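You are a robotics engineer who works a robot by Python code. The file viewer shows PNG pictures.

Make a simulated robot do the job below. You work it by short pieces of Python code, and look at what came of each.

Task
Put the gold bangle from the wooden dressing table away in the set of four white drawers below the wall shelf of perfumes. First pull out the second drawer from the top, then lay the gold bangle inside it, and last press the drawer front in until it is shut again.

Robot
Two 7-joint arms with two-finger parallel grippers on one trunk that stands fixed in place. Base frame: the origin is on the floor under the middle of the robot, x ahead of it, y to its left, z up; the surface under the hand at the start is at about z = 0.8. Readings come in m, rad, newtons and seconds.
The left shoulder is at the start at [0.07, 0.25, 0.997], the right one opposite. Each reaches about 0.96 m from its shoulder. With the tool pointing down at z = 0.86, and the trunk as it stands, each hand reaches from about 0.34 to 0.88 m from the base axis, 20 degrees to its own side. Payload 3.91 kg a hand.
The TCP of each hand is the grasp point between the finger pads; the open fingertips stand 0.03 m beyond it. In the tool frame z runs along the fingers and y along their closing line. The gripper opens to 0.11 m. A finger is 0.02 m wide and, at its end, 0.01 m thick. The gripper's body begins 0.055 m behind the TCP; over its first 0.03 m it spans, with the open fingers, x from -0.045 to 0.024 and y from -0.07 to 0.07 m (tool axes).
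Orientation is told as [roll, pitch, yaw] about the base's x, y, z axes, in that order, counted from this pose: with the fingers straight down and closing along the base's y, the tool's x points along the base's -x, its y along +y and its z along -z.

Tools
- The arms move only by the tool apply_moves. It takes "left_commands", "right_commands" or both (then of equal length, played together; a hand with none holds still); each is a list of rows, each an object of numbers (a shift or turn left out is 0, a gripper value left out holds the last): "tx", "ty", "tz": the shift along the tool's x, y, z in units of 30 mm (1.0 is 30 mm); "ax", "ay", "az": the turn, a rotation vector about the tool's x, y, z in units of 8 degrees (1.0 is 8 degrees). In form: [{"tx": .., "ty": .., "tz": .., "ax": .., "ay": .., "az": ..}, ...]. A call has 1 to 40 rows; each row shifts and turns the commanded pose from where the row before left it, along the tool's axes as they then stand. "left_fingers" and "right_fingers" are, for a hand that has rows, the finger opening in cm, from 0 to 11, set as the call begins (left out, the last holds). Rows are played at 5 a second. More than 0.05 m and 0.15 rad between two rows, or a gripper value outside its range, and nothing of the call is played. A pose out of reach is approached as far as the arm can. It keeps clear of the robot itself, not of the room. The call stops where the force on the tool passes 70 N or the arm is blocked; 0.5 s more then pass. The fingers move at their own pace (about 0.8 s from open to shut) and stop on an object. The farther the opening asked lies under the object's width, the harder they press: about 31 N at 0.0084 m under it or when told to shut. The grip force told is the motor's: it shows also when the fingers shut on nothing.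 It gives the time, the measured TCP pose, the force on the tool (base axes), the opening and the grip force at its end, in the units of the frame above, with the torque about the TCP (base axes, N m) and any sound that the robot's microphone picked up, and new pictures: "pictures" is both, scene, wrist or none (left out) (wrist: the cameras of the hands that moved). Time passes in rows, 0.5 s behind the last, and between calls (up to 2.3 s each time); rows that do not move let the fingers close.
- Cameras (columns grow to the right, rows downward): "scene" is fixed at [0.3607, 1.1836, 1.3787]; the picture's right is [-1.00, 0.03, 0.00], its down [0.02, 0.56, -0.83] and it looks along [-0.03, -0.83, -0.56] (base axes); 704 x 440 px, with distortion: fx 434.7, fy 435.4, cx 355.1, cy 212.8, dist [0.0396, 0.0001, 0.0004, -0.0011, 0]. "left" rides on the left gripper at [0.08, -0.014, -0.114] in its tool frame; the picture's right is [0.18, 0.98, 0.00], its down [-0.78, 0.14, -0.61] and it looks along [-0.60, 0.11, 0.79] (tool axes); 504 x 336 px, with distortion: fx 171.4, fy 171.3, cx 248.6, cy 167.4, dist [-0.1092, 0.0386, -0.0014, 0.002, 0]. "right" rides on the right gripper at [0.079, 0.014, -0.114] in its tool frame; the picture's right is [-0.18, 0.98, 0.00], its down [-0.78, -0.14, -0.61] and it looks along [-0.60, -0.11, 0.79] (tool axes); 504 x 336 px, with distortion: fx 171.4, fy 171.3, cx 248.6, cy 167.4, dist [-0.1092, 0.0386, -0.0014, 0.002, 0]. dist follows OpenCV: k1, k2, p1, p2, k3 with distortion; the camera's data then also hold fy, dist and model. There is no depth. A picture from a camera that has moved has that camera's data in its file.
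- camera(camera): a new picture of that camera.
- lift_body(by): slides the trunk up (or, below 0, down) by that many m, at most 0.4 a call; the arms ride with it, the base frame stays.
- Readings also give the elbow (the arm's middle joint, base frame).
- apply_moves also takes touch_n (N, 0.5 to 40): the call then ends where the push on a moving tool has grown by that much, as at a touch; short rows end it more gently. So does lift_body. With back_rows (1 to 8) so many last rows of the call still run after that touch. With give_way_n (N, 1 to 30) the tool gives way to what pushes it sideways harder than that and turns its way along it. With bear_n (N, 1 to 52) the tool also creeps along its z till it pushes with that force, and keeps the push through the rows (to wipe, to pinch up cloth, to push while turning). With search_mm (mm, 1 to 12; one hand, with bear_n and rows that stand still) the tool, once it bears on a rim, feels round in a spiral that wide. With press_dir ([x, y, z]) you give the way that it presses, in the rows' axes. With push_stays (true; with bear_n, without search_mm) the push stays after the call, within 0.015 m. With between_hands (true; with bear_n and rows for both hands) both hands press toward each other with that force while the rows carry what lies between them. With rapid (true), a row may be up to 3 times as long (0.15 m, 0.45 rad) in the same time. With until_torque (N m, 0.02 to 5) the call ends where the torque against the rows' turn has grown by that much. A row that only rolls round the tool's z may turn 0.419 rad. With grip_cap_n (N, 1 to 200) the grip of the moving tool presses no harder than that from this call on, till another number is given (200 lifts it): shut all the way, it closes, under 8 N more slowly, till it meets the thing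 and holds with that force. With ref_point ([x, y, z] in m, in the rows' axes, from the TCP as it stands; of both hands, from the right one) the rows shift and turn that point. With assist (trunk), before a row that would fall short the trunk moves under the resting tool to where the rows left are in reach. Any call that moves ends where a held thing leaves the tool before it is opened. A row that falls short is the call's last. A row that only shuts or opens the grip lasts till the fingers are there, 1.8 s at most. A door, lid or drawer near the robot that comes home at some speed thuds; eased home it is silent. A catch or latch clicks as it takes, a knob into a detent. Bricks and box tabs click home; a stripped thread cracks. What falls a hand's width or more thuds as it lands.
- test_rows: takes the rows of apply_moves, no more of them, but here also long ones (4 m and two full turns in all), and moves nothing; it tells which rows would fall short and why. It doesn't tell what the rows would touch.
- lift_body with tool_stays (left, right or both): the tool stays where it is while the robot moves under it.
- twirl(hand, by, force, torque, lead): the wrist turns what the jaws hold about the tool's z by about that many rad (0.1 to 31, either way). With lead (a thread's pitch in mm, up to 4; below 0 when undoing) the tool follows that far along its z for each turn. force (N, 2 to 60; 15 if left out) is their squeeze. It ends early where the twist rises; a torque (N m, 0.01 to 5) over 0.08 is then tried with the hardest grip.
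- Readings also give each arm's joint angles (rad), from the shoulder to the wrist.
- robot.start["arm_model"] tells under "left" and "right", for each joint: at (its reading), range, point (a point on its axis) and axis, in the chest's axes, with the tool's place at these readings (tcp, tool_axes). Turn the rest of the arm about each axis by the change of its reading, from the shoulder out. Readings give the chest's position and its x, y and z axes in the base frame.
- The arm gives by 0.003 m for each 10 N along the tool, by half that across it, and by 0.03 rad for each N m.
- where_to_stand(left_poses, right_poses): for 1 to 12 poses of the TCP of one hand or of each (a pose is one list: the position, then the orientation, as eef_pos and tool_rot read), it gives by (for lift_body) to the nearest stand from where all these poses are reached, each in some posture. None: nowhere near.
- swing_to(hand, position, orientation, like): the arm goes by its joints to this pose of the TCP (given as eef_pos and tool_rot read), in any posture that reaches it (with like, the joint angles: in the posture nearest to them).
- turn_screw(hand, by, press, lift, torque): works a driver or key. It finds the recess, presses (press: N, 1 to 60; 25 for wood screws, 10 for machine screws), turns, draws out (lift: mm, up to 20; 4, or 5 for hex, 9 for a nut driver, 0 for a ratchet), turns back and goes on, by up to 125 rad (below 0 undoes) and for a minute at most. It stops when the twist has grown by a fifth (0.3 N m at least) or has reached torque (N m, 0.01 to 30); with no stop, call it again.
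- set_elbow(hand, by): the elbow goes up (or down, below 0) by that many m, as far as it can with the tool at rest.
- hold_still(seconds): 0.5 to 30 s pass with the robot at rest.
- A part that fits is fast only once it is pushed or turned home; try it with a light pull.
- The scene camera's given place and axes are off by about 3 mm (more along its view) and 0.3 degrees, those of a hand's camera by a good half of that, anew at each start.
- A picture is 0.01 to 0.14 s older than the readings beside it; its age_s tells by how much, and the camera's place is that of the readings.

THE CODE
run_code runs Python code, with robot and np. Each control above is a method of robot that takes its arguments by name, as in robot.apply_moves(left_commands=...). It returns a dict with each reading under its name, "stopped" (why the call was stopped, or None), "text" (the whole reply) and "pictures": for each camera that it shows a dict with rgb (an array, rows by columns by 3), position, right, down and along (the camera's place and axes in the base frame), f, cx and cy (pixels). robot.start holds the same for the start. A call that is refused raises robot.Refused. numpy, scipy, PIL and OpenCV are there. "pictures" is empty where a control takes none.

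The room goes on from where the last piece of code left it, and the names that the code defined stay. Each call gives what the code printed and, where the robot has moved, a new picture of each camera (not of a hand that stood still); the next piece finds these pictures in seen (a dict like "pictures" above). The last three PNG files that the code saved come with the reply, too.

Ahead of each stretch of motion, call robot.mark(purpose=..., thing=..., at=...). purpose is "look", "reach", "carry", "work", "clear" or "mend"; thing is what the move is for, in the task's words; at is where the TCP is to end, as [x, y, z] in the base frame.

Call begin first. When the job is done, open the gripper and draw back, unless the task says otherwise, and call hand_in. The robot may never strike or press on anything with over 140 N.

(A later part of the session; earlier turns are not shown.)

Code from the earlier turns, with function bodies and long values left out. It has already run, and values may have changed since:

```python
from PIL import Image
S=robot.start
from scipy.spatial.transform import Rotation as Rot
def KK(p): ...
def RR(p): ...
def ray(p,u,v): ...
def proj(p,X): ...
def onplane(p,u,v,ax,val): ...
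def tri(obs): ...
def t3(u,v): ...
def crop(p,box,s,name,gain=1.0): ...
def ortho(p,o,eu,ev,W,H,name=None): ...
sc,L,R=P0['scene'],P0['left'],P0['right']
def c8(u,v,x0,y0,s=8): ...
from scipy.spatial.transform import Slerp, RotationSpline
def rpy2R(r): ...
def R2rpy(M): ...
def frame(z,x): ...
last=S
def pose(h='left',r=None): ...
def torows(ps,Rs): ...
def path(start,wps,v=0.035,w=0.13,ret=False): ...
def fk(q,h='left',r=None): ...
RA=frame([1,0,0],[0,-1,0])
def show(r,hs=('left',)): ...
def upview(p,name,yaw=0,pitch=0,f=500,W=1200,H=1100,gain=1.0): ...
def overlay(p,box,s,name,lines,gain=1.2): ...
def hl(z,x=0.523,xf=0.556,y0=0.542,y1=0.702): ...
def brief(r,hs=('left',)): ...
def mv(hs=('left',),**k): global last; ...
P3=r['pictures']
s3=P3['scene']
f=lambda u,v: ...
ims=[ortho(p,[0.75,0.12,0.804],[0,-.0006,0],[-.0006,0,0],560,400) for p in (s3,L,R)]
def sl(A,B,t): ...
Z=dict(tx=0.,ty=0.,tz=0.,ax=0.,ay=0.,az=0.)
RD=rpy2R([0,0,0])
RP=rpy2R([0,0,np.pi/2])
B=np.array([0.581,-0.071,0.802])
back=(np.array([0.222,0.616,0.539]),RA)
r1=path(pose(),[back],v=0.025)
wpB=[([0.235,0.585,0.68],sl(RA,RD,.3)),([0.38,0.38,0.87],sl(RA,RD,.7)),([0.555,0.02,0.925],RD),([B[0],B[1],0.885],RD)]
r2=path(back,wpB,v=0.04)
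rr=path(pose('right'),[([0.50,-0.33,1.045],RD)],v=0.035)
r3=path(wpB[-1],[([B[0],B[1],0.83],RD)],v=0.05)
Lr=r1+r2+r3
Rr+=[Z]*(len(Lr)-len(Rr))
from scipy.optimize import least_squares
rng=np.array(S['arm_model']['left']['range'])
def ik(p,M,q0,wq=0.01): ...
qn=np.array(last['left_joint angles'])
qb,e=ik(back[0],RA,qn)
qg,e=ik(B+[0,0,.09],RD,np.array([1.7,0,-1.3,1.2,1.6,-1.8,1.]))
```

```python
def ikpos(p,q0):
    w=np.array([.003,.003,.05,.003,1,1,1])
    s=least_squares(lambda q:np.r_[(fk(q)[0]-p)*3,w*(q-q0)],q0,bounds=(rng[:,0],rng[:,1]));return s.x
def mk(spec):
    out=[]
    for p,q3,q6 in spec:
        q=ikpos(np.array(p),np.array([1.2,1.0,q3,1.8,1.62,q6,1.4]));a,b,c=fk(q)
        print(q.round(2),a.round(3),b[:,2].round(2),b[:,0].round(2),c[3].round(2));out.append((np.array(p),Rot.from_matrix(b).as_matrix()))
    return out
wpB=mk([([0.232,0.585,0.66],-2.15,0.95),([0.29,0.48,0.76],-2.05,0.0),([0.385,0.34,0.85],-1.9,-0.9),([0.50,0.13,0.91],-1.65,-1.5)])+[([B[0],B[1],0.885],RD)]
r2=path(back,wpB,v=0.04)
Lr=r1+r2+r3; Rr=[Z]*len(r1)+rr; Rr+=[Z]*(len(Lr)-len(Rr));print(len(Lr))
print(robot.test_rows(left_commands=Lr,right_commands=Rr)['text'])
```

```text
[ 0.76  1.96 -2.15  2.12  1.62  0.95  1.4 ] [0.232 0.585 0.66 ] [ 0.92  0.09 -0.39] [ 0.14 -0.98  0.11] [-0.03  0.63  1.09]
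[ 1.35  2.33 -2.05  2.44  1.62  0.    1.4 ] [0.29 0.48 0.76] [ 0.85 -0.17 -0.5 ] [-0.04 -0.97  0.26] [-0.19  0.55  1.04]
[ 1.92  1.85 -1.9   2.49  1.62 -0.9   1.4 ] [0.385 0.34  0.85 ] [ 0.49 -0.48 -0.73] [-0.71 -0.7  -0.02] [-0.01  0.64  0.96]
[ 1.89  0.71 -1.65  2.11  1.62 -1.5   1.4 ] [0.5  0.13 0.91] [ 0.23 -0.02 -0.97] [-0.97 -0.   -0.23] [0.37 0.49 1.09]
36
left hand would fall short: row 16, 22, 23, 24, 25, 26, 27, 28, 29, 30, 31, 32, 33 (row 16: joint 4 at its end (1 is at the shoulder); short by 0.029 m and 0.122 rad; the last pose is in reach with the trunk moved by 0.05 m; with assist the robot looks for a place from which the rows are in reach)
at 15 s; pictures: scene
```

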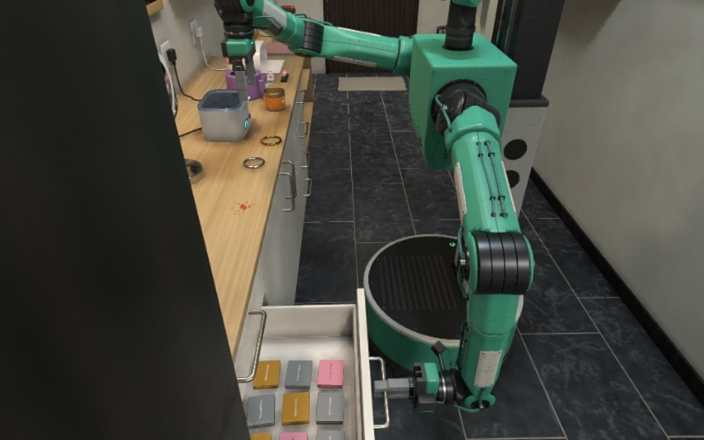

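```python
wpB=mk([([0.235,0.61,0.665],-2.1,0.55),([0.34,0.56,0.715],-2.05,-0.45),([0.43,0.41,0.84],-1.9,-1.35),([0.52,0.16,0.905],-1.65,-1.7)])+[([B[0],B[1],0.885],RD)]
r2=path(back,wpB,v=0.04);ps,Rs=path(back,wpB,v=0.04,ret=True)
print(np.c_[np.arange(len(ps))+len(r1),ps,Rs[:,:,2]].round(2))
Lr=r1+r2+r3; Rr=rr+[Z]*(len(Lr)-len(rr));print(len(Lr))
print(robot.test_rows(left_commands=Lr,right_commands=Rr)['text'])
print(robot.test_rows(left_commands=Lr)['text'])
```

```text
[ 0.91  2.1  -2.1   2.12  1.62  0.55  1.4 ] [0.235 0.61  0.665] [ 0.83  0.09 -0.55] [ 0.15 -0.99  0.07] [-0.08  0.6   1.1 ]
[ 1.61  2.17 -2.05  2.16  1.62 -0.45  1.4 ] [0.34  0.56  0.715] [ 0.7  -0.18 -0.69] [-0.06 -0.98  0.19] [-0.14  0.59  0.98]
[ 1.98  1.6  -1.9   2.24  1.62 -1.35  1.4 ] [0.43 0.41 0.84] [ 0.23 -0.18 -0.96] [-0.72 -0.69 -0.04] [0.08 0.65 0.99]
[ 1.85  0.67 -1.65  2.01  1.62 -1.7   1.4 ] [0.52  0.16  0.905] [ 0.15  0.17 -0.97] [-0.98 -0.07 -0.17] [0.38 0.48 1.09]
[[ 4.0e+00  2.2e-01  6.2e-01  5.4e-01  1.0e+00  0.0e+00  0.0e+00]
 [ 5.0e+00  2.2e-01  6.2e-01  5.5e-01  1.0e+00  1.0e-02 -5.0e-02]
 [ 6.0e+00  2.2e-01  6.2e-01  5.8e-01  9.9e-01  3.0e-02 -1.5e-01]
 [ 7.0e+00  2.2e-01  6.1e-01  6.1e-01  9.6e-01  5.0e-02 -2.7e-01]
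 [ 8.0e+00  2.3e-01  6.1e-01  6.3e-01  9.2e-01  7.0e-02 -3.9e-01]
 [ 9.0e+00  2.3e-01  6.1e-01  6.6e-01  8.6e-01  8.0e-02 -5.0e-01]
 [ 1.0e+01  2.5e-01  6.1e-01  6.8e-01  8.1e-01  3.0e-02 -5.8e-01]
 [ 1.1e+01  2.8e-01  5.9e-01  6.9e-01  7.8e-01 -4.0e-02 -6.3e-01]
 [ 1.2e+01  3.2e-01  5.8e-01  7.0e-01  7.4e-01 -1.1e-01 -6.6e-01]
 [ 1.3e+01  3.4e-01  5.6e-01  7.2e-01  6.9e-01 -1.8e-01 -7.0e-01]
 [ 1.4e+01  3.6e-01  5.4e-01  7.4e-01  6.3e-01 -2.1e-01 -7.5e-01]
 [ 1.5e+01  3.7e-01  5.2e-01  7.5e-01  5.7e-01 -2.3e-01 -7.9e-01]
 [ 1.6e+01  3.9e-01  5.0e-01  7.7e-01  5.1e-01 -2.4e-01 -8.3e-01]
 [ 1.7e+01  4.0e-01  4.8e-01  7.9e-01  4.4e-01 -2.4e-01 -8.7e-01]
 [ 1.8e+01  4.1e-01  4.6e-01  8.1e-01  3.7e-01 -2.3e-01 -9.0e-01]
 [ 1.9e+01  4.2e-01  4.4e-01  8.2e-01  3.1e-01 -2.1e-01 -9.3e-01]
 [ 2.0e+01  4.3e-01  4.1e-01  8.4e-01  2.4e-01 -1.8e-01 -9.5e-01]
 [ 2.1e+01  4.4e-01  3.8e-01  8.5e-01  2.1e-01 -1.4e-01 -9.7e-01]
 [ 2.2e+01  4.6e-01  3.5e-01  8.7e-01  1.8e-01 -8.0e-02 -9.8e-01]
 [ 2.3e+01  4.7e-01  3.1e-01  8.8e-01  1.7e-01 -4.0e-02 -9.8e-01]
 [ 2.4e+01  4.8e-01  2.8e-01  8.9e-01  1.6e-01  1.0e-02 -9.9e-01]
 [ 2.5e+01  4.9e-01  2.4e-01  9.0e-01  1.5e-01  6.0e-02 -9.9e-01]
 [ 2.6e+01  5.1e-01  2.0e-01  9.0e-01  1.5e-01  1.1e-01 -9.8e-01]
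 [ 2.7e+01  5.2e-01  1.6e-01  9.0e-01  1.5e-01  1.7e-01 -9.7e-01]
 [ 2.8e+01  5.3e-01  1.3e-01  9.0e-01  1.3e-01  1.5e-01 -9.8e-01]
 [ 2.9e+01  5.4e-01  9.0e-02  9.0e-01  1.1e-01  1.2e-01 -9.9e-01]
 [ 3.0e+01  5.5e-01  5.0e-02  9.0e-01  8.0e-02  9.0e-02 -9.9e-01]
 [ 3.1e+01  5.6e-01  1.0e-02  9.0e-01  6.0e-02  6.0e-02 -1.0e+00]
 [ 3.2e+01  5.7e-01 -3.0e-02  8.9e-01  3.0e-02  3.0e-02 -1.0e+00]
 [ 3.3e+01  5.8e-01 -6.0e-02  8.9e-01  1.0e-02  1.0e-02 -1.0e+00]
 [ 3.4e+01  5.8e-01 -7.0e-02  8.8e-01  0.0e+00  0.0e+00 -1.0e+00]]
37
left hand would fall short: row 19, 20, 21, 22, 23, 24, 25, 26, 27, 28, 29, 30, 31, 32, 33 (row 19: joint 2, 7 at its end (1 is at the shoulder); short by 0.019 m and 0.07 rad; the last pose is in reach with the trunk moved by 0.05 m; with assist the robot looks for a place from which the rows are in reach)
left hand would fall short: row 19, 20, 21, 22, 23, 24, 25, 26, 27, 28, 29, 30, 31, 32, 33 (row 19: joint 2, 7 at its end (1 is at the shoulder); short by 0.019 m and 0.07 rad; the last pose is in reach with the trunk moved by 0.05 m; with assist the robot looks for a place from which the rows are in reach)
at 15 s; pictures: scene
```

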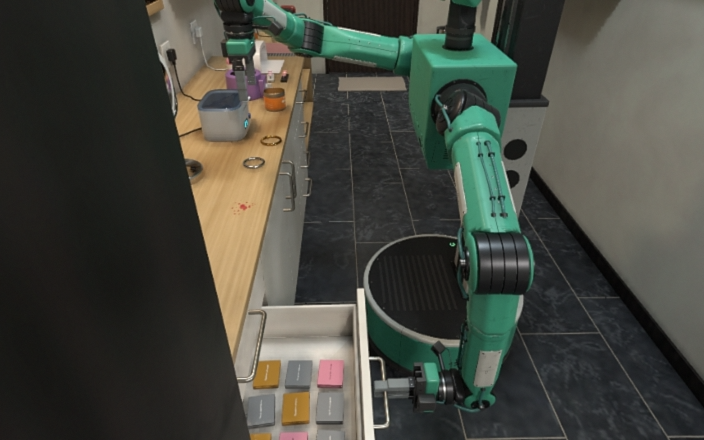

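```python
np.set_printoptions(suppress=True,linewidth=160)
def ori(pitch,yaw,lean=0):
    # pitch: degrees below level; yaw: 90 = camera to the right, 0 = camera toward the robot; lean: fingers toward +y
    return Rot.from_euler('y',pitch,degrees=True).as_matrix()@Rot.from_euler('z',lean,degrees=True).as_matrix()@RA@Rot.from_euler('z',90-yaw,degrees=True).as_matrix()
print(np.allclose(ori(90,0),RD),np.allclose(ori(90,90),RP))
for lean in (-20,-10,0,10,20):
  for yw in (90,70):
    wp=[([0.235,0.605,0.665],ori(35,90,lean*.6)),([0.34,0.54,0.73],ori(60,yw,lean)),([0.43,0.39,0.85],ori(78,yw*.55,lean*.5)),([0.53,0.13,0.905],ori(88,10)),([B[0],B[1],0.885],RD)]
    rows=r1+path(back,wp,v=0.04)+r3
    print(lean,yw,len(rows),robot.test_rows(left_commands=rows)['text'][:230])
```

```text
True True
-20 90 36 left hand would fall short: row 18, 19, 20, 21, 22, 23, 24, 25, 26, 27, 28, 29, 30, 31, 32 (row 18: joint 2, 7 at its end (1 is at the shoulder); short by 0.04 m and 0.122 rad; the last pose is in reach with the trunk moved by 0.0
-20 70 36 left hand would fall short: row 18, 19, 20, 21, 22, 23, 24, 25, 26, 27, 28, 29, 30, 31, 32 (row 18: joint 2, 7 at its end (1 is at the shoulder); short by 0.019 m and 0.052 rad; the last pose is in reach with the trunk moved by 0.
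-10 90 36 left hand would fall short: row 17, 18, 19, 20, 21, 22, 23, 24, 25, 26, 27, 28, 29, 30, 31, 32 (row 17: joint 2, 7 at its end (1 is at the shoulder); short by 0.016 m and 0.052 rad; the last pose is in reach with the trunk moved b
-10 70 36 left hand would fall short: row 18, 19, 20, 21, 22, 23, 24, 25, 26, 27, 28, 29, 30, 31, 32 (row 18: joint 2, 7 at its end (1 is at the shoulder); short by 0.041 m and 0.105 rad; the last pose is in reach with the trunk moved by 0.
0 90 36 left hand would fall short: row 28, 29, 30, 31, 32, 33, 35 (row 28: joint 1, 2 at its end (1 is at the shoulder); short by 0.026 m and 0.017 rad; the last pose is in reach with the trunk moved by 0.05 m; with assist the robot look
0 70 36 left hand would fall short: row 28, 29, 30, 31, 32, 33, 35 (row 28: joint 1, 2 at its end (1 is at the shoulder); short by 0.027 m and 0.017 rad; the last pose is in reach with the trunk moved by 0.05 m; with assist the robot look
10 90 36 left hand would fall short: row 16, 17, 18, 19, 20, 21, 22, 23, 24, 25, 26, 27, 28, 29 (row 16: joint 2, 5 at its end (1 is at the shoulder); short by 0.03 m and 0.105 rad; the last pose is in reach with the trunk moved by 0.05 m;
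10 70 36 left hand would fall short: row 16, 17, 18, 19, 20, 21, 22, 23, 24, 25, 26, 27, 28, 29, 30, 31, 32 (row 16: joint 2, 5 at its end (1 is at the shoulder); short by 0.011 m and 0.035 rad; the last pose is in reach with the trunk mov
20 90 37 left hand would fall short: row 14, 15, 16, 17, 18, 19, 20, 21, 22, 23, 24, 25, 26, 27, 28, 29, 30, 31, 32, 33 (row 14: joint 2, 5 at its end (1 is at the shoulder); short by 0.004 m and 0.017 rad; the last pose is in reach with t
20 70 37 left hand would fall short: row 16, 17, 18, 19, 20, 21, 22, 23, 24, 25, 26, 27, 28, 29, 30, 31, 32, 33, 34 (row 16: joint 2, 5 at its end (1 is at the shoulder); short by 0.035 m and 0.122 rad; the last pose is in reach with the t
at 15 s; pictures: scene
```

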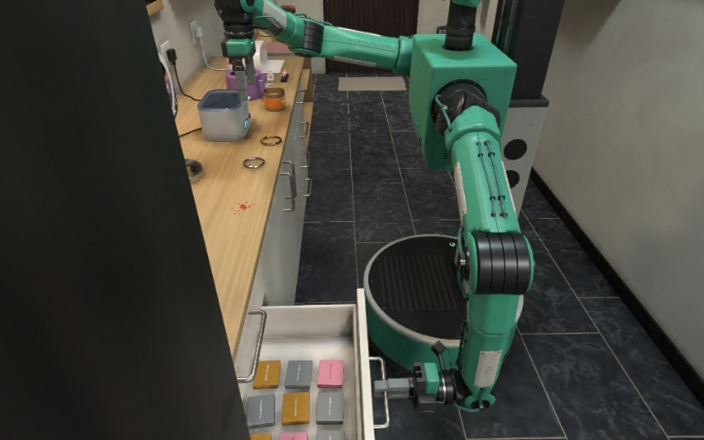

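```python
up1=(np.array([0.232,0.608,0.66]),ori(28,90))
Lr=[Z,Z]+path(pose(),[(np.array([0.222,0.616,0.542]),RA),up1],v=0.025)
Rr=[Z]+path(pose('right'),[([0.50,-0.33,1.045],RD)],v=0.042)
n=max(len(Lr),len(Rr));print(len(Lr),len(Rr));Lr+=[Z]*(n-len(Lr));Rr+=[Z]*(n-len(Rr))
t=robot.test_rows(left_commands=Lr,right_commands=Rr)['text'];print(t)
if 'every row' in t:
    robot.mark(purpose='clear',thing='second drawer from the top',at=up1[0].tolist())
    r=mv(hs=('left','right'),left_commands=Lr,right_commands=Rr,left_fingers=9.2)
```

```text
11 13
every row is in reach
time: 19.6
left_eef_pos: [0.23, 0.6068, 0.6612]
left_tool_rot: [-1.082, -0.003, 1.565]
left_force: [-0.6, 1.5, -0.9]
left_ft_torque: [-0.02, 0.0, 0.01]
left_finger_gap: 0.092
left_finger_force: 0.1
left_joint angles: [0.452, 1.97, -1.895, 2.053, 1.52, 0.923, 1.438]
left_elbow: [0.005, 0.6244, 1.1156]
right_eef_pos: [0.498, -0.3305, 1.0453]
right_tool_rot: [0.001, 0.002, 0.003]
right_force: [-0.1, -0.5, -0.6]
right_ft_torque: [0.0, -0.03, -0.02]
right_finger_gap: 0.1098
right_finger_force: 0.1
right_joint angles: [2.11, 1.044, -1.602, 1.852, 1.965, -1.902, 0.869]
right_elbow: [0.2588, -0.5878, 1.1067]
left joints allow a turn about the tool's z of: [4.363, -1.571]
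right joints allow a turn about the tool's z of: [2.094, -3.84]
chest position: [0.0023, 0.0018, 0.9952]
at 20 s; pictures: scene, right, left
```

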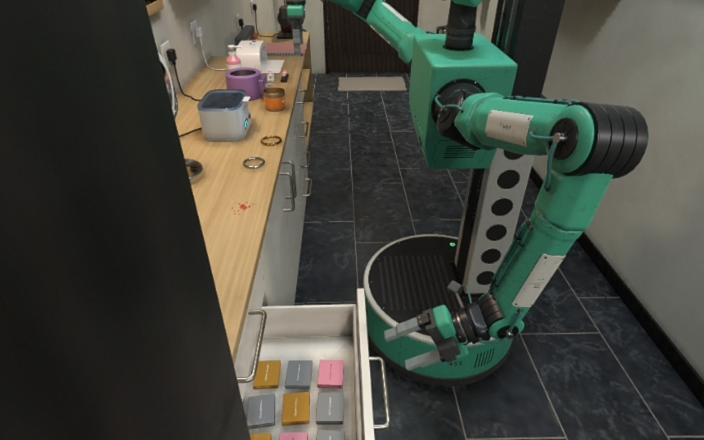

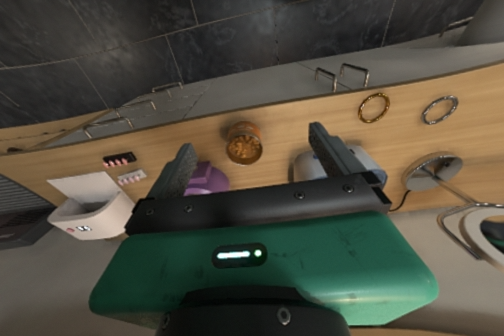

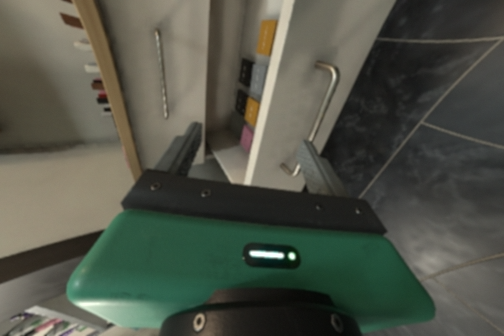

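```python
P4=dict(seen)
print('gold',tri([(R,*c8(410,388,148,72,16)),(P4['right'],373.3,107.3)]))
crop(P4['right'],(345,82,405,132),14,'m.png')
for lean in (-6,-3,0,3,6):
    wp=[([0.34,0.54,0.74],ori(60,78,lean)),([0.43,0.39,0.85],ori(78,45,lean*.5)),([0.53,0.13,0.905],ori(88,10)),([B[0],B[1],0.885],RD)]
    rows=path(up1,wp,v=0.04)+r3
    print(lean,len(rows),robot.test_rows(left_commands=rows)['text'][:260])
```

```text
gold (array([ 0.5786, -0.0702,  0.8019]), [0.0009, 0.0009])
-6 27 every row is in reach
-3 27 every row is in reach
0 27 every row is in reach
3 27 every row is in reach
6 28 every row is in reach
at 20 s; pictures: scene, m.png
```

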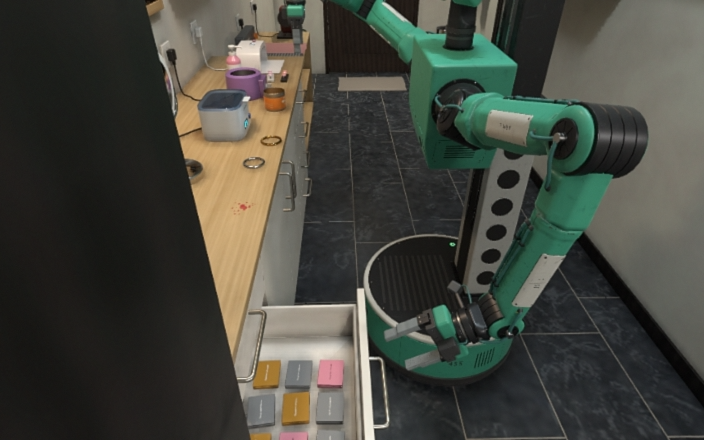

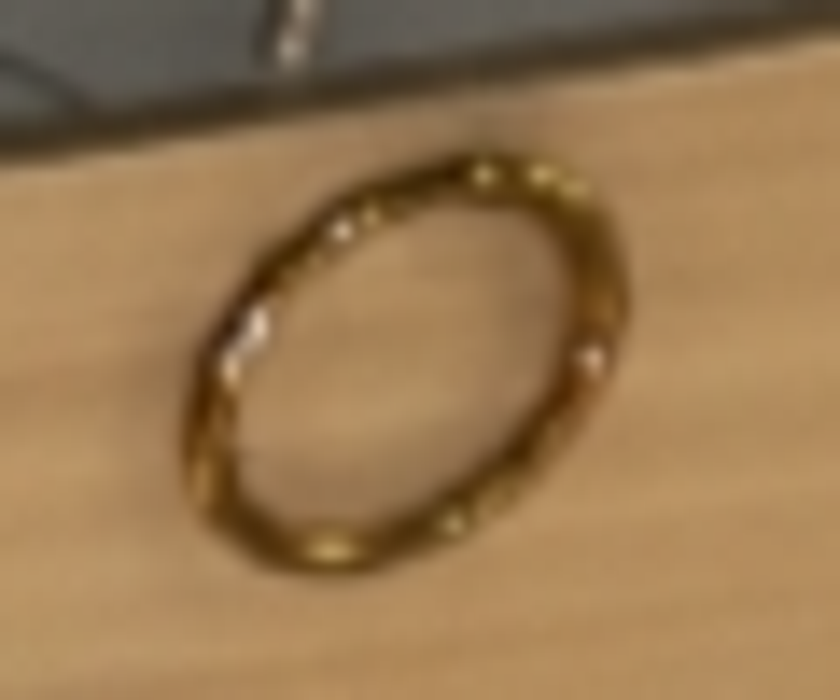

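```python
B=np.array([0.580,-0.0705,0.802])
wp=[([0.335,0.54,0.745],ori(60,78,0)),([0.425,0.39,0.855],ori(78,45,0)),([0.53,0.13,0.905],ori(88,10)),(np.array([B[0],B[1],0.878]),RD)]
rows=path(up1,wp,v=0.04)
t=robot.test_rows(left_commands=rows)['text'];print(t)
if 'every row' in t:
    robot.mark(purpose='reach',thing='gold bangle',at=wp[-1][0].tolist())
    r=mv(left_commands=rows,pictures='both');P5=r['pictures'];cmd=wp[-1]
    def circ(c,rad): return [[c[0]+rad*np.cos(a),c[1]+rad*np.sin(a),c[2]] for a in np.linspace(0,2*np.pi,30)]
    overlay(P5['left'],(160,60,350,200),7,'n.png',[circ(B+[0,0,.002],0.0335)])
    crop(P5['scene'],(200,50,340,180),7,'o.png')
```

```text
every row is in reach
time: 27.2
left_eef_pos: [0.5767, -0.0679, 0.8808]
left_tool_rot: [0.0, 0.001, -0.001]
left_force: [0.3, -0.1, -0.2]
left_ft_torque: [0.04, 0.03, 0.0]
left_finger_gap: 0.092
left_finger_force: 0.1
left_joint angles: [1.611, 0.134, -1.422, 1.468, 1.593, -1.724, 1.337]
left_elbow: [0.4689, 0.2846, 1.015]
left joints allow a turn about the tool's z of: [4.189, -1.745]
chest position: [0.0037, -0.0009, 0.9951]
at 27 s; pictures: scene, left, n.png, o.png
```

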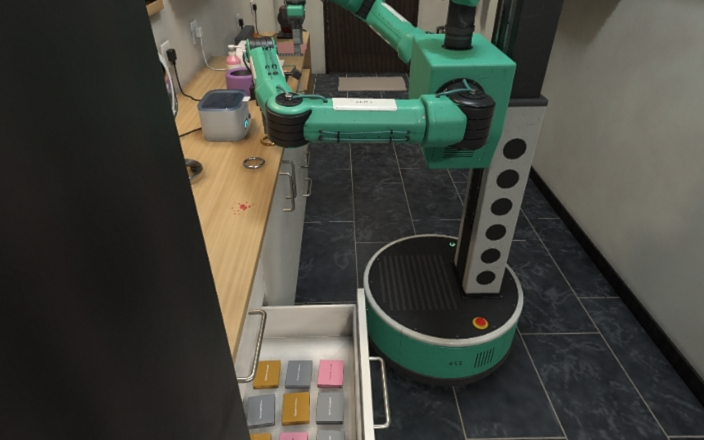

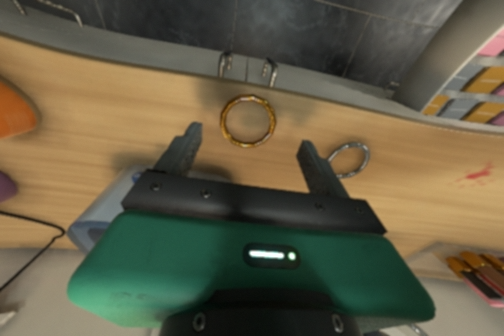

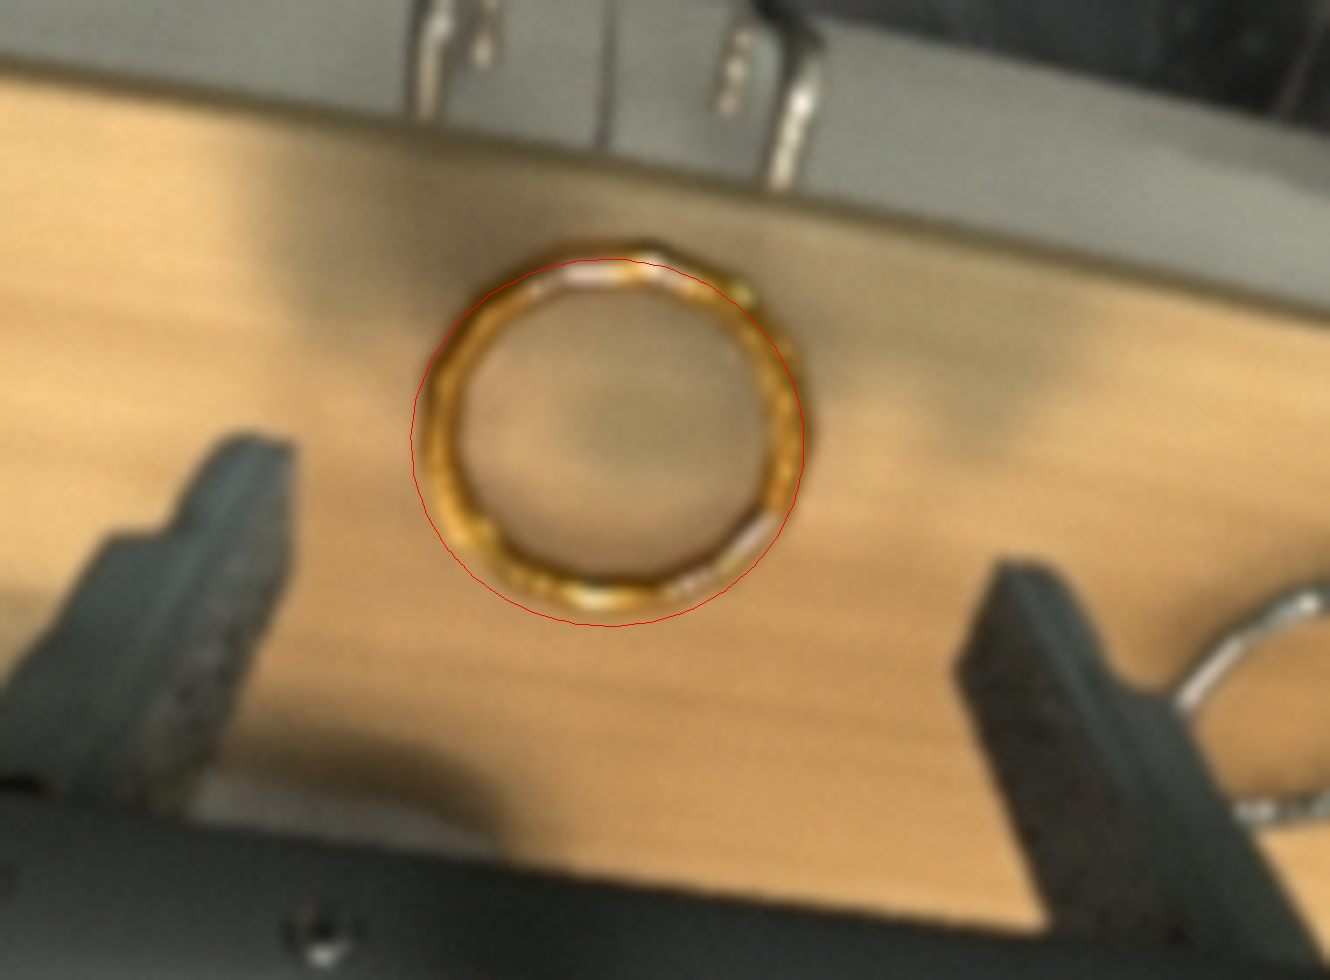

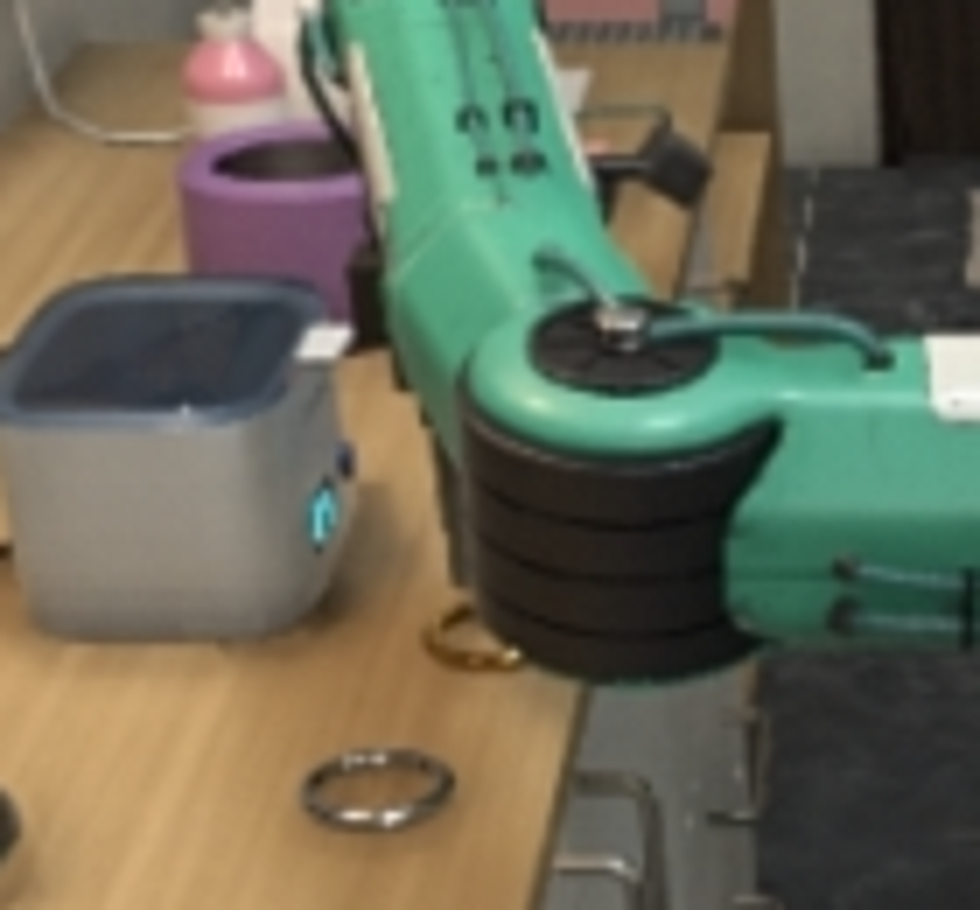

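```python
L5=P5['left'];s5=P5['scene'];p,M=pose()
print('tab',tri([(s5,*c8(325,343,200,50,7)),(R,*t3(392,490))]))
print('box edge',onplane(s5,*c8(350,265,200,50,7),1,-0.04))
for s_ in (-1,1):
    print([((proj(L5,p+M@np.array([xx,s_*0.046,0.03]))-[160,60]+.5)*7-.5).round() for xx in (0.01,-0.01)])
for z in (0.802,0.805): print(onplane(L5,*c8(617,428,160,60,7),2,z))
for uv in [(296,443),(293,570),(1000,562),(955,672)]: print(onplane(L5,*c8(*uv,160,60,7),2,p[2]-0.03)-p)
```

```text
tab (array([ 0.653 , -0.1484,  0.913 ]), [0.0003, 0.0003])
box edge [ 0.6150215  -0.04        0.98278165]
[array([[291., 461.]]), array([[289., 593.]])]
[array([[968., 572.]]), array([[922., 689.]])]
[ 0.57507279 -0.06967047  0.802     ]
[ 0.57384121 -0.06987601  0.805     ]
[-0.01270736 -0.04543729 -0.03      ]
[ 0.00615632 -0.04546498 -0.03      ]
[-0.01225456  0.04979192 -0.03      ]
[ 0.00620367  0.04984147 -0.03      ]
at 27 s; pictures: none, as the robot has not moved
```

```python
def wrows(ds,M):
    return [dict(zip(['tx','ty','tz'],map(float,M.T@np.array(d)/.03))) for d in ds]
robot.mark(purpose='reach',thing='gold bangle',at=[0.5778,-0.0715,0.831])
r=mv(left_commands=path(pose(),[([0.5778,-0.0715,0.841],RD)],v=0.018))
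if not r['stopped'] and np.linalg.norm(r['left_force'])<4:
    p,M=pose()
    r=mv(left_commands=wrows([[0,0,-.0015]]*11+[[0,0,.001]],M),touch_n=3,back_rows=1,pictures='wrist')
    crop(r['pictures']['left'],(160,80,350,200),7,'p.png',1.2)
```

```text
time: 28.3
left_eef_pos: [0.5776, -0.0727, 0.8392]
left_tool_rot: [0.0, 0.001, 0.001]
left_force: [0.1, -0.3, -0.2]
left_ft_torque: [0.01, -0.01, -0.03]
left_finger_gap: 0.092
left_finger_force: 0.1
left_joint angles: [1.553, 0.129, -1.456, 1.468, 1.539, -1.679, 1.335]
left_elbow: [0.4686, 0.283, 0.9895]
left joints allow a turn about the tool's z of: [4.189, -1.745]
chest position: [0.0038, -0.001, 0.9951]
time: 30.8
left_eef_pos: [0.5794, -0.0743, 0.8317]
left_tool_rot: [0.0, 0.001, 0.001]
left_force: [-0.2, -0.2, 0.6]
left_ft_torque: [0.0, 0.0, -0.03]
left_finger_gap: 0.092
left_finger_force: 0.0
left_joint angles: [1.541, 0.129, -1.461, 1.468, 1.529, -1.67, 1.333]
left_elbow: [0.4692, 0.2814, 0.9871]
left joints allow a turn about the tool's z of: [4.189, -1.745]
a touch in row 8; it went on from row 12
chest position: [0.0037, -0.001, 0.9951]
at 31 s; pictures: scene, left, p.png
```

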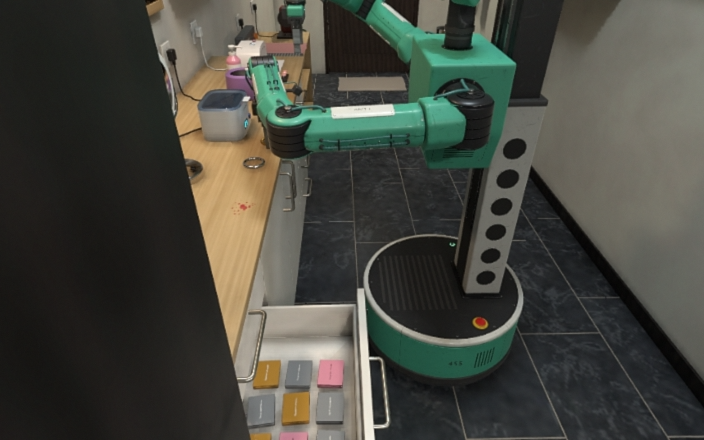

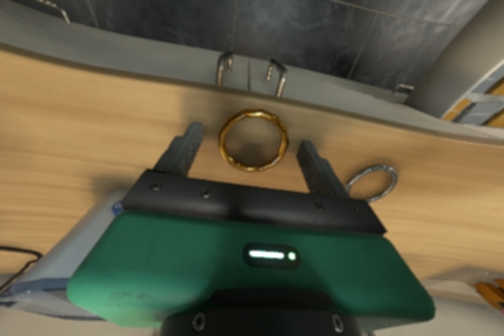

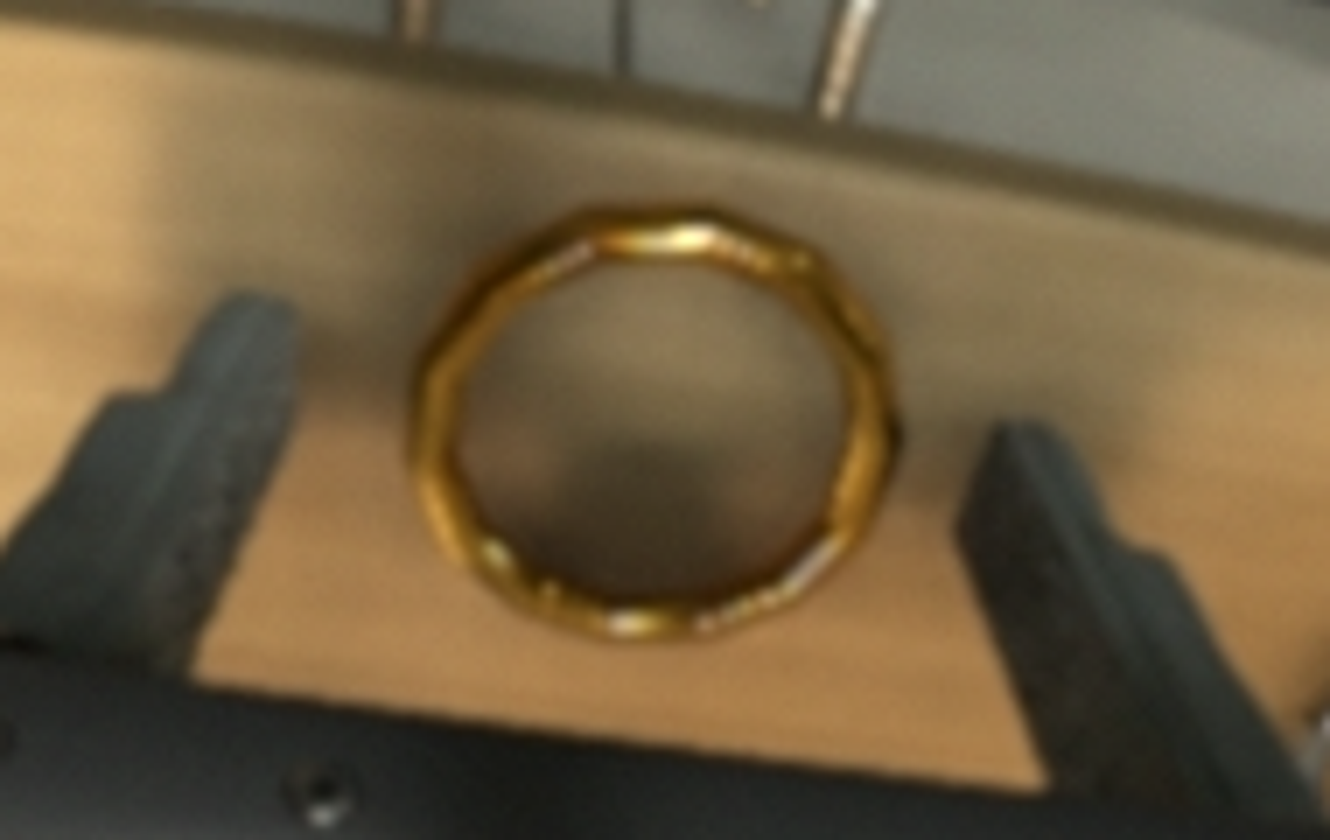

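```python
r=mv(left_commands=[Z],left_fingers=0,grip_cap_n=16,pictures='wrist')
crop(r['pictures']['left'],(160,80,350,200),7,'p.png',1.2);Pg=r['pictures']['left']
p,M=pose()
D=np.array([0.435,0.457,0.505])
wpC=[([p[0]-.003,p[1]+.004,0.885],RD),([0.52,0.10,0.905],ori(90,22)),([0.42,0.33,0.84],ori(90,65)),([D[0]-.01,D[1]-.01,0.70],RP),([D[0],D[1],0.64],RP)]
rows=path(pose(),wpC+[(D,RP)],v=0.035);print(len(rows),robot.test_rows(left_commands=rows)['text'])
```

```text
time: 32.4
left_eef_pos: [0.5788, -0.0734, 0.8304]
left_tool_rot: [0.004, 0.001, -0.001]
left_force: [0.6, 0.2, 0.4]
left_mean force: [-0.05, 0.07, 0.0]
left_ft_torque: [-0.04, 0.02, -0.01]
left_finger_gap: 0.0658
left_finger_force: 14.4
left_joint angles: [1.543, 0.126, -1.463, 1.464, 1.527, -1.674, 1.333]
left_elbow: [0.4691, 0.282, 0.9905]
left joints allow a turn about the tool's z of: [4.189, -1.745]
chest position: [0.0037, -0.001, 0.9951]
27 every row is in reach
at 32 s; pictures: scene, left, p.png
```

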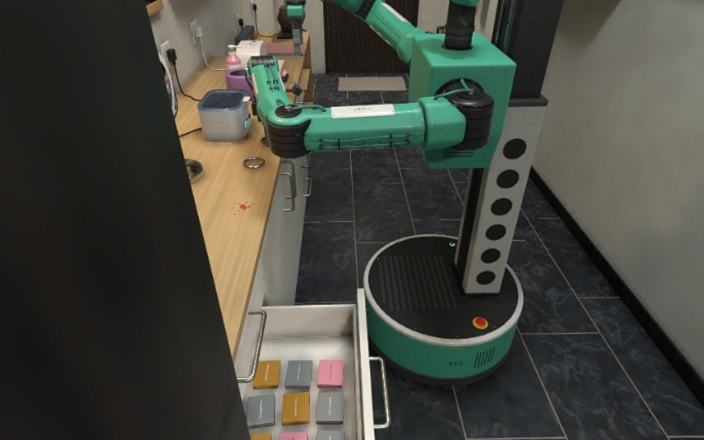

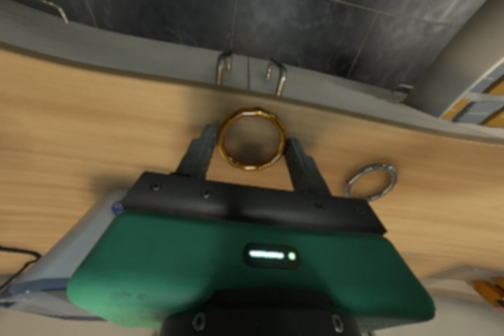

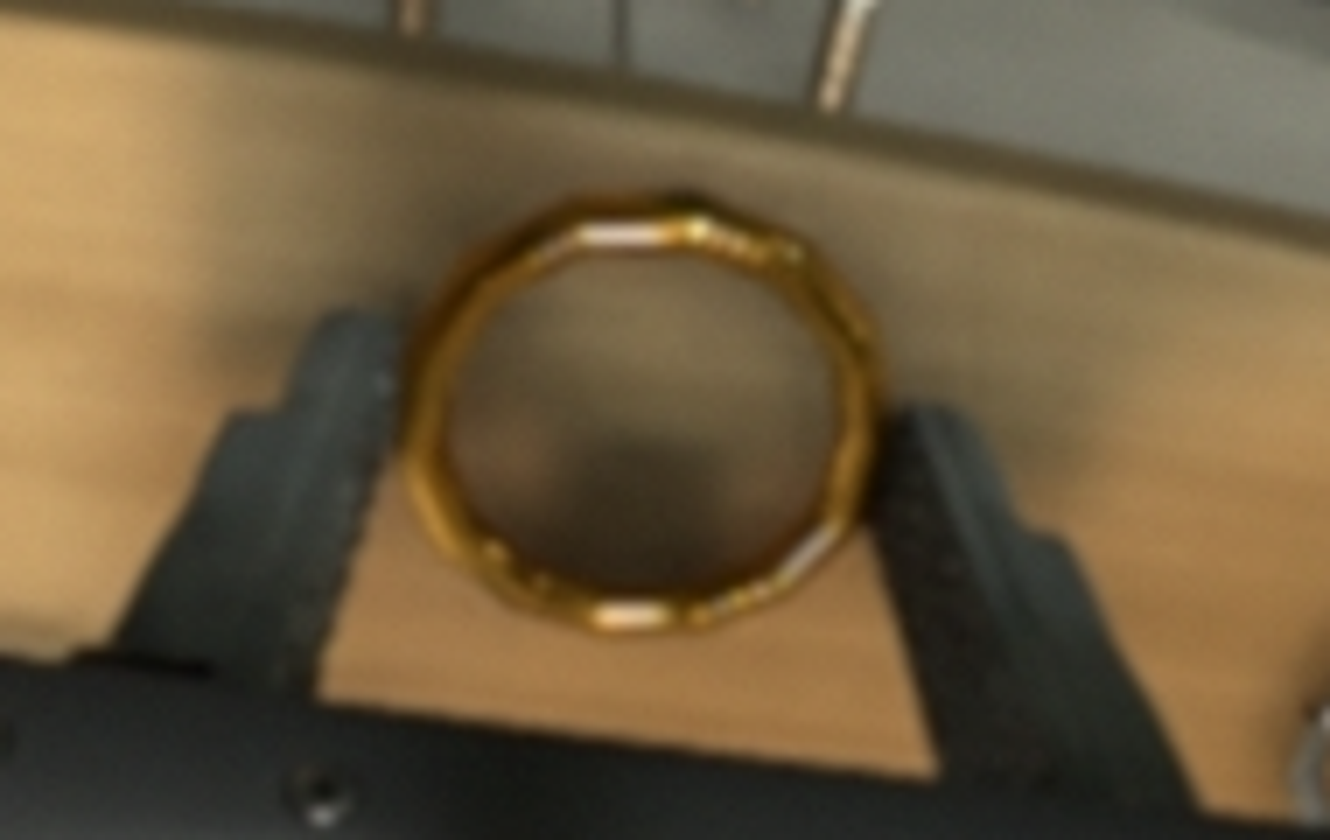

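```python
D=np.array([0.432,0.457,0.505])
robot.mark(purpose='carry',thing='gold bangle',at=D.tolist())
p,M=pose()
r=mv(left_commands=path(pose(),[([p[0],p[1],0.855],RD),([p[0]-.003,p[1]+.012,0.882],RD)],v=0.018),pictures='wrist')
crop(r['pictures']['left'],(160,80,350,200),7,'p.png',1.2)
```

```text
time: 33.7
left_eef_pos: [0.5746, -0.0613, 0.883]
left_tool_rot: [-0.004, 0.001, 0.0]
left_force: [0.7, -0.5, -0.9]
left_ft_torque: [0.0, 0.01, 0.0]
left_finger_gap: 0.0658
left_finger_force: 15.1
left_joint angles: [1.597, 0.15, -1.401, 1.485, 1.581, -1.74, 1.339]
left_elbow: [0.4672, 0.2919, 1.0093]
left joints allow a turn about the tool's z of: [4.189, -1.571]
chest position: [0.0037, -0.0009, 0.9951]
at 34 s; pictures: scene, left, p.png
```

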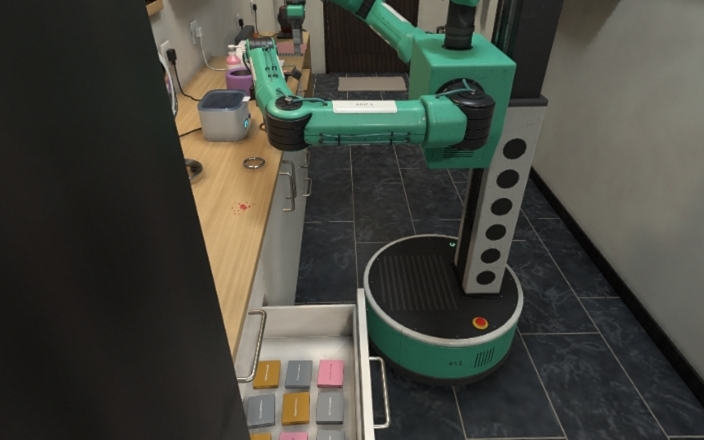

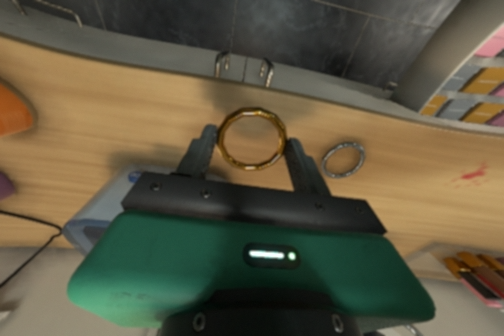

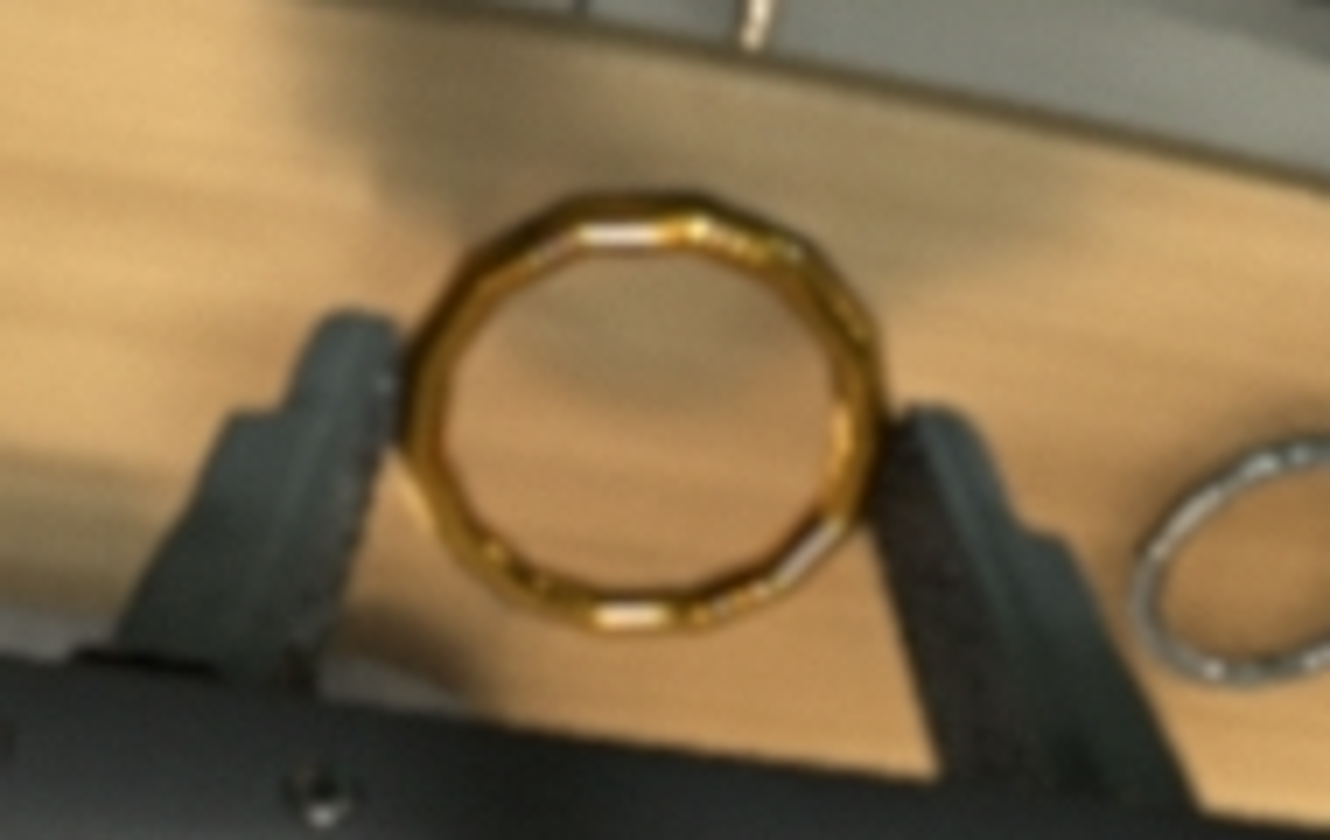

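```python
wpC=[([0.545,0.12,0.895],ori(90,25)),([0.435,0.37,0.85],ori(90,68)),([D[0]-.002,D[1]-.006,0.73],RP),(np.array([D[0],D[1],0.635]),RP)]
rows=path(pose(),wpC,v=0.032)
t=robot.test_rows(left_commands=rows+path(wpC[-1],[(D,RP)]))['text'];print(len(rows),t)
if 'every row' in t:
    r=mv(left_commands=rows,pictures='both');P6=r['pictures']
    crop(P6['left'],(100,20,400,200),5,'q.png',1.2);crop(P6['scene'],(200,200,460,440),5,'r.png',1.2)
```

```text
24 every row is in reach
time: 39.5
left_eef_pos: [0.4351, 0.4564, 0.6346]
left_tool_rot: [0.0, -0.002, 1.567]
left_force: [0.7, -0.6, -0.2]
left_ft_torque: [0.01, 0.03, -0.04]
left_finger_gap: 0.0658
left_finger_force: 14.9
left_joint angles: [1.162, 1.419, -1.602, 2.002, 1.318, -1.204, 2.199]
left_elbow: [0.1458, 0.6408, 0.9617]
left joints allow a turn about the tool's z of: [5.061, -0.698]
chest position: [0.0025, 0.0004, 0.9963]
at 40 s; pictures: scene, left, q.png, r.png
```

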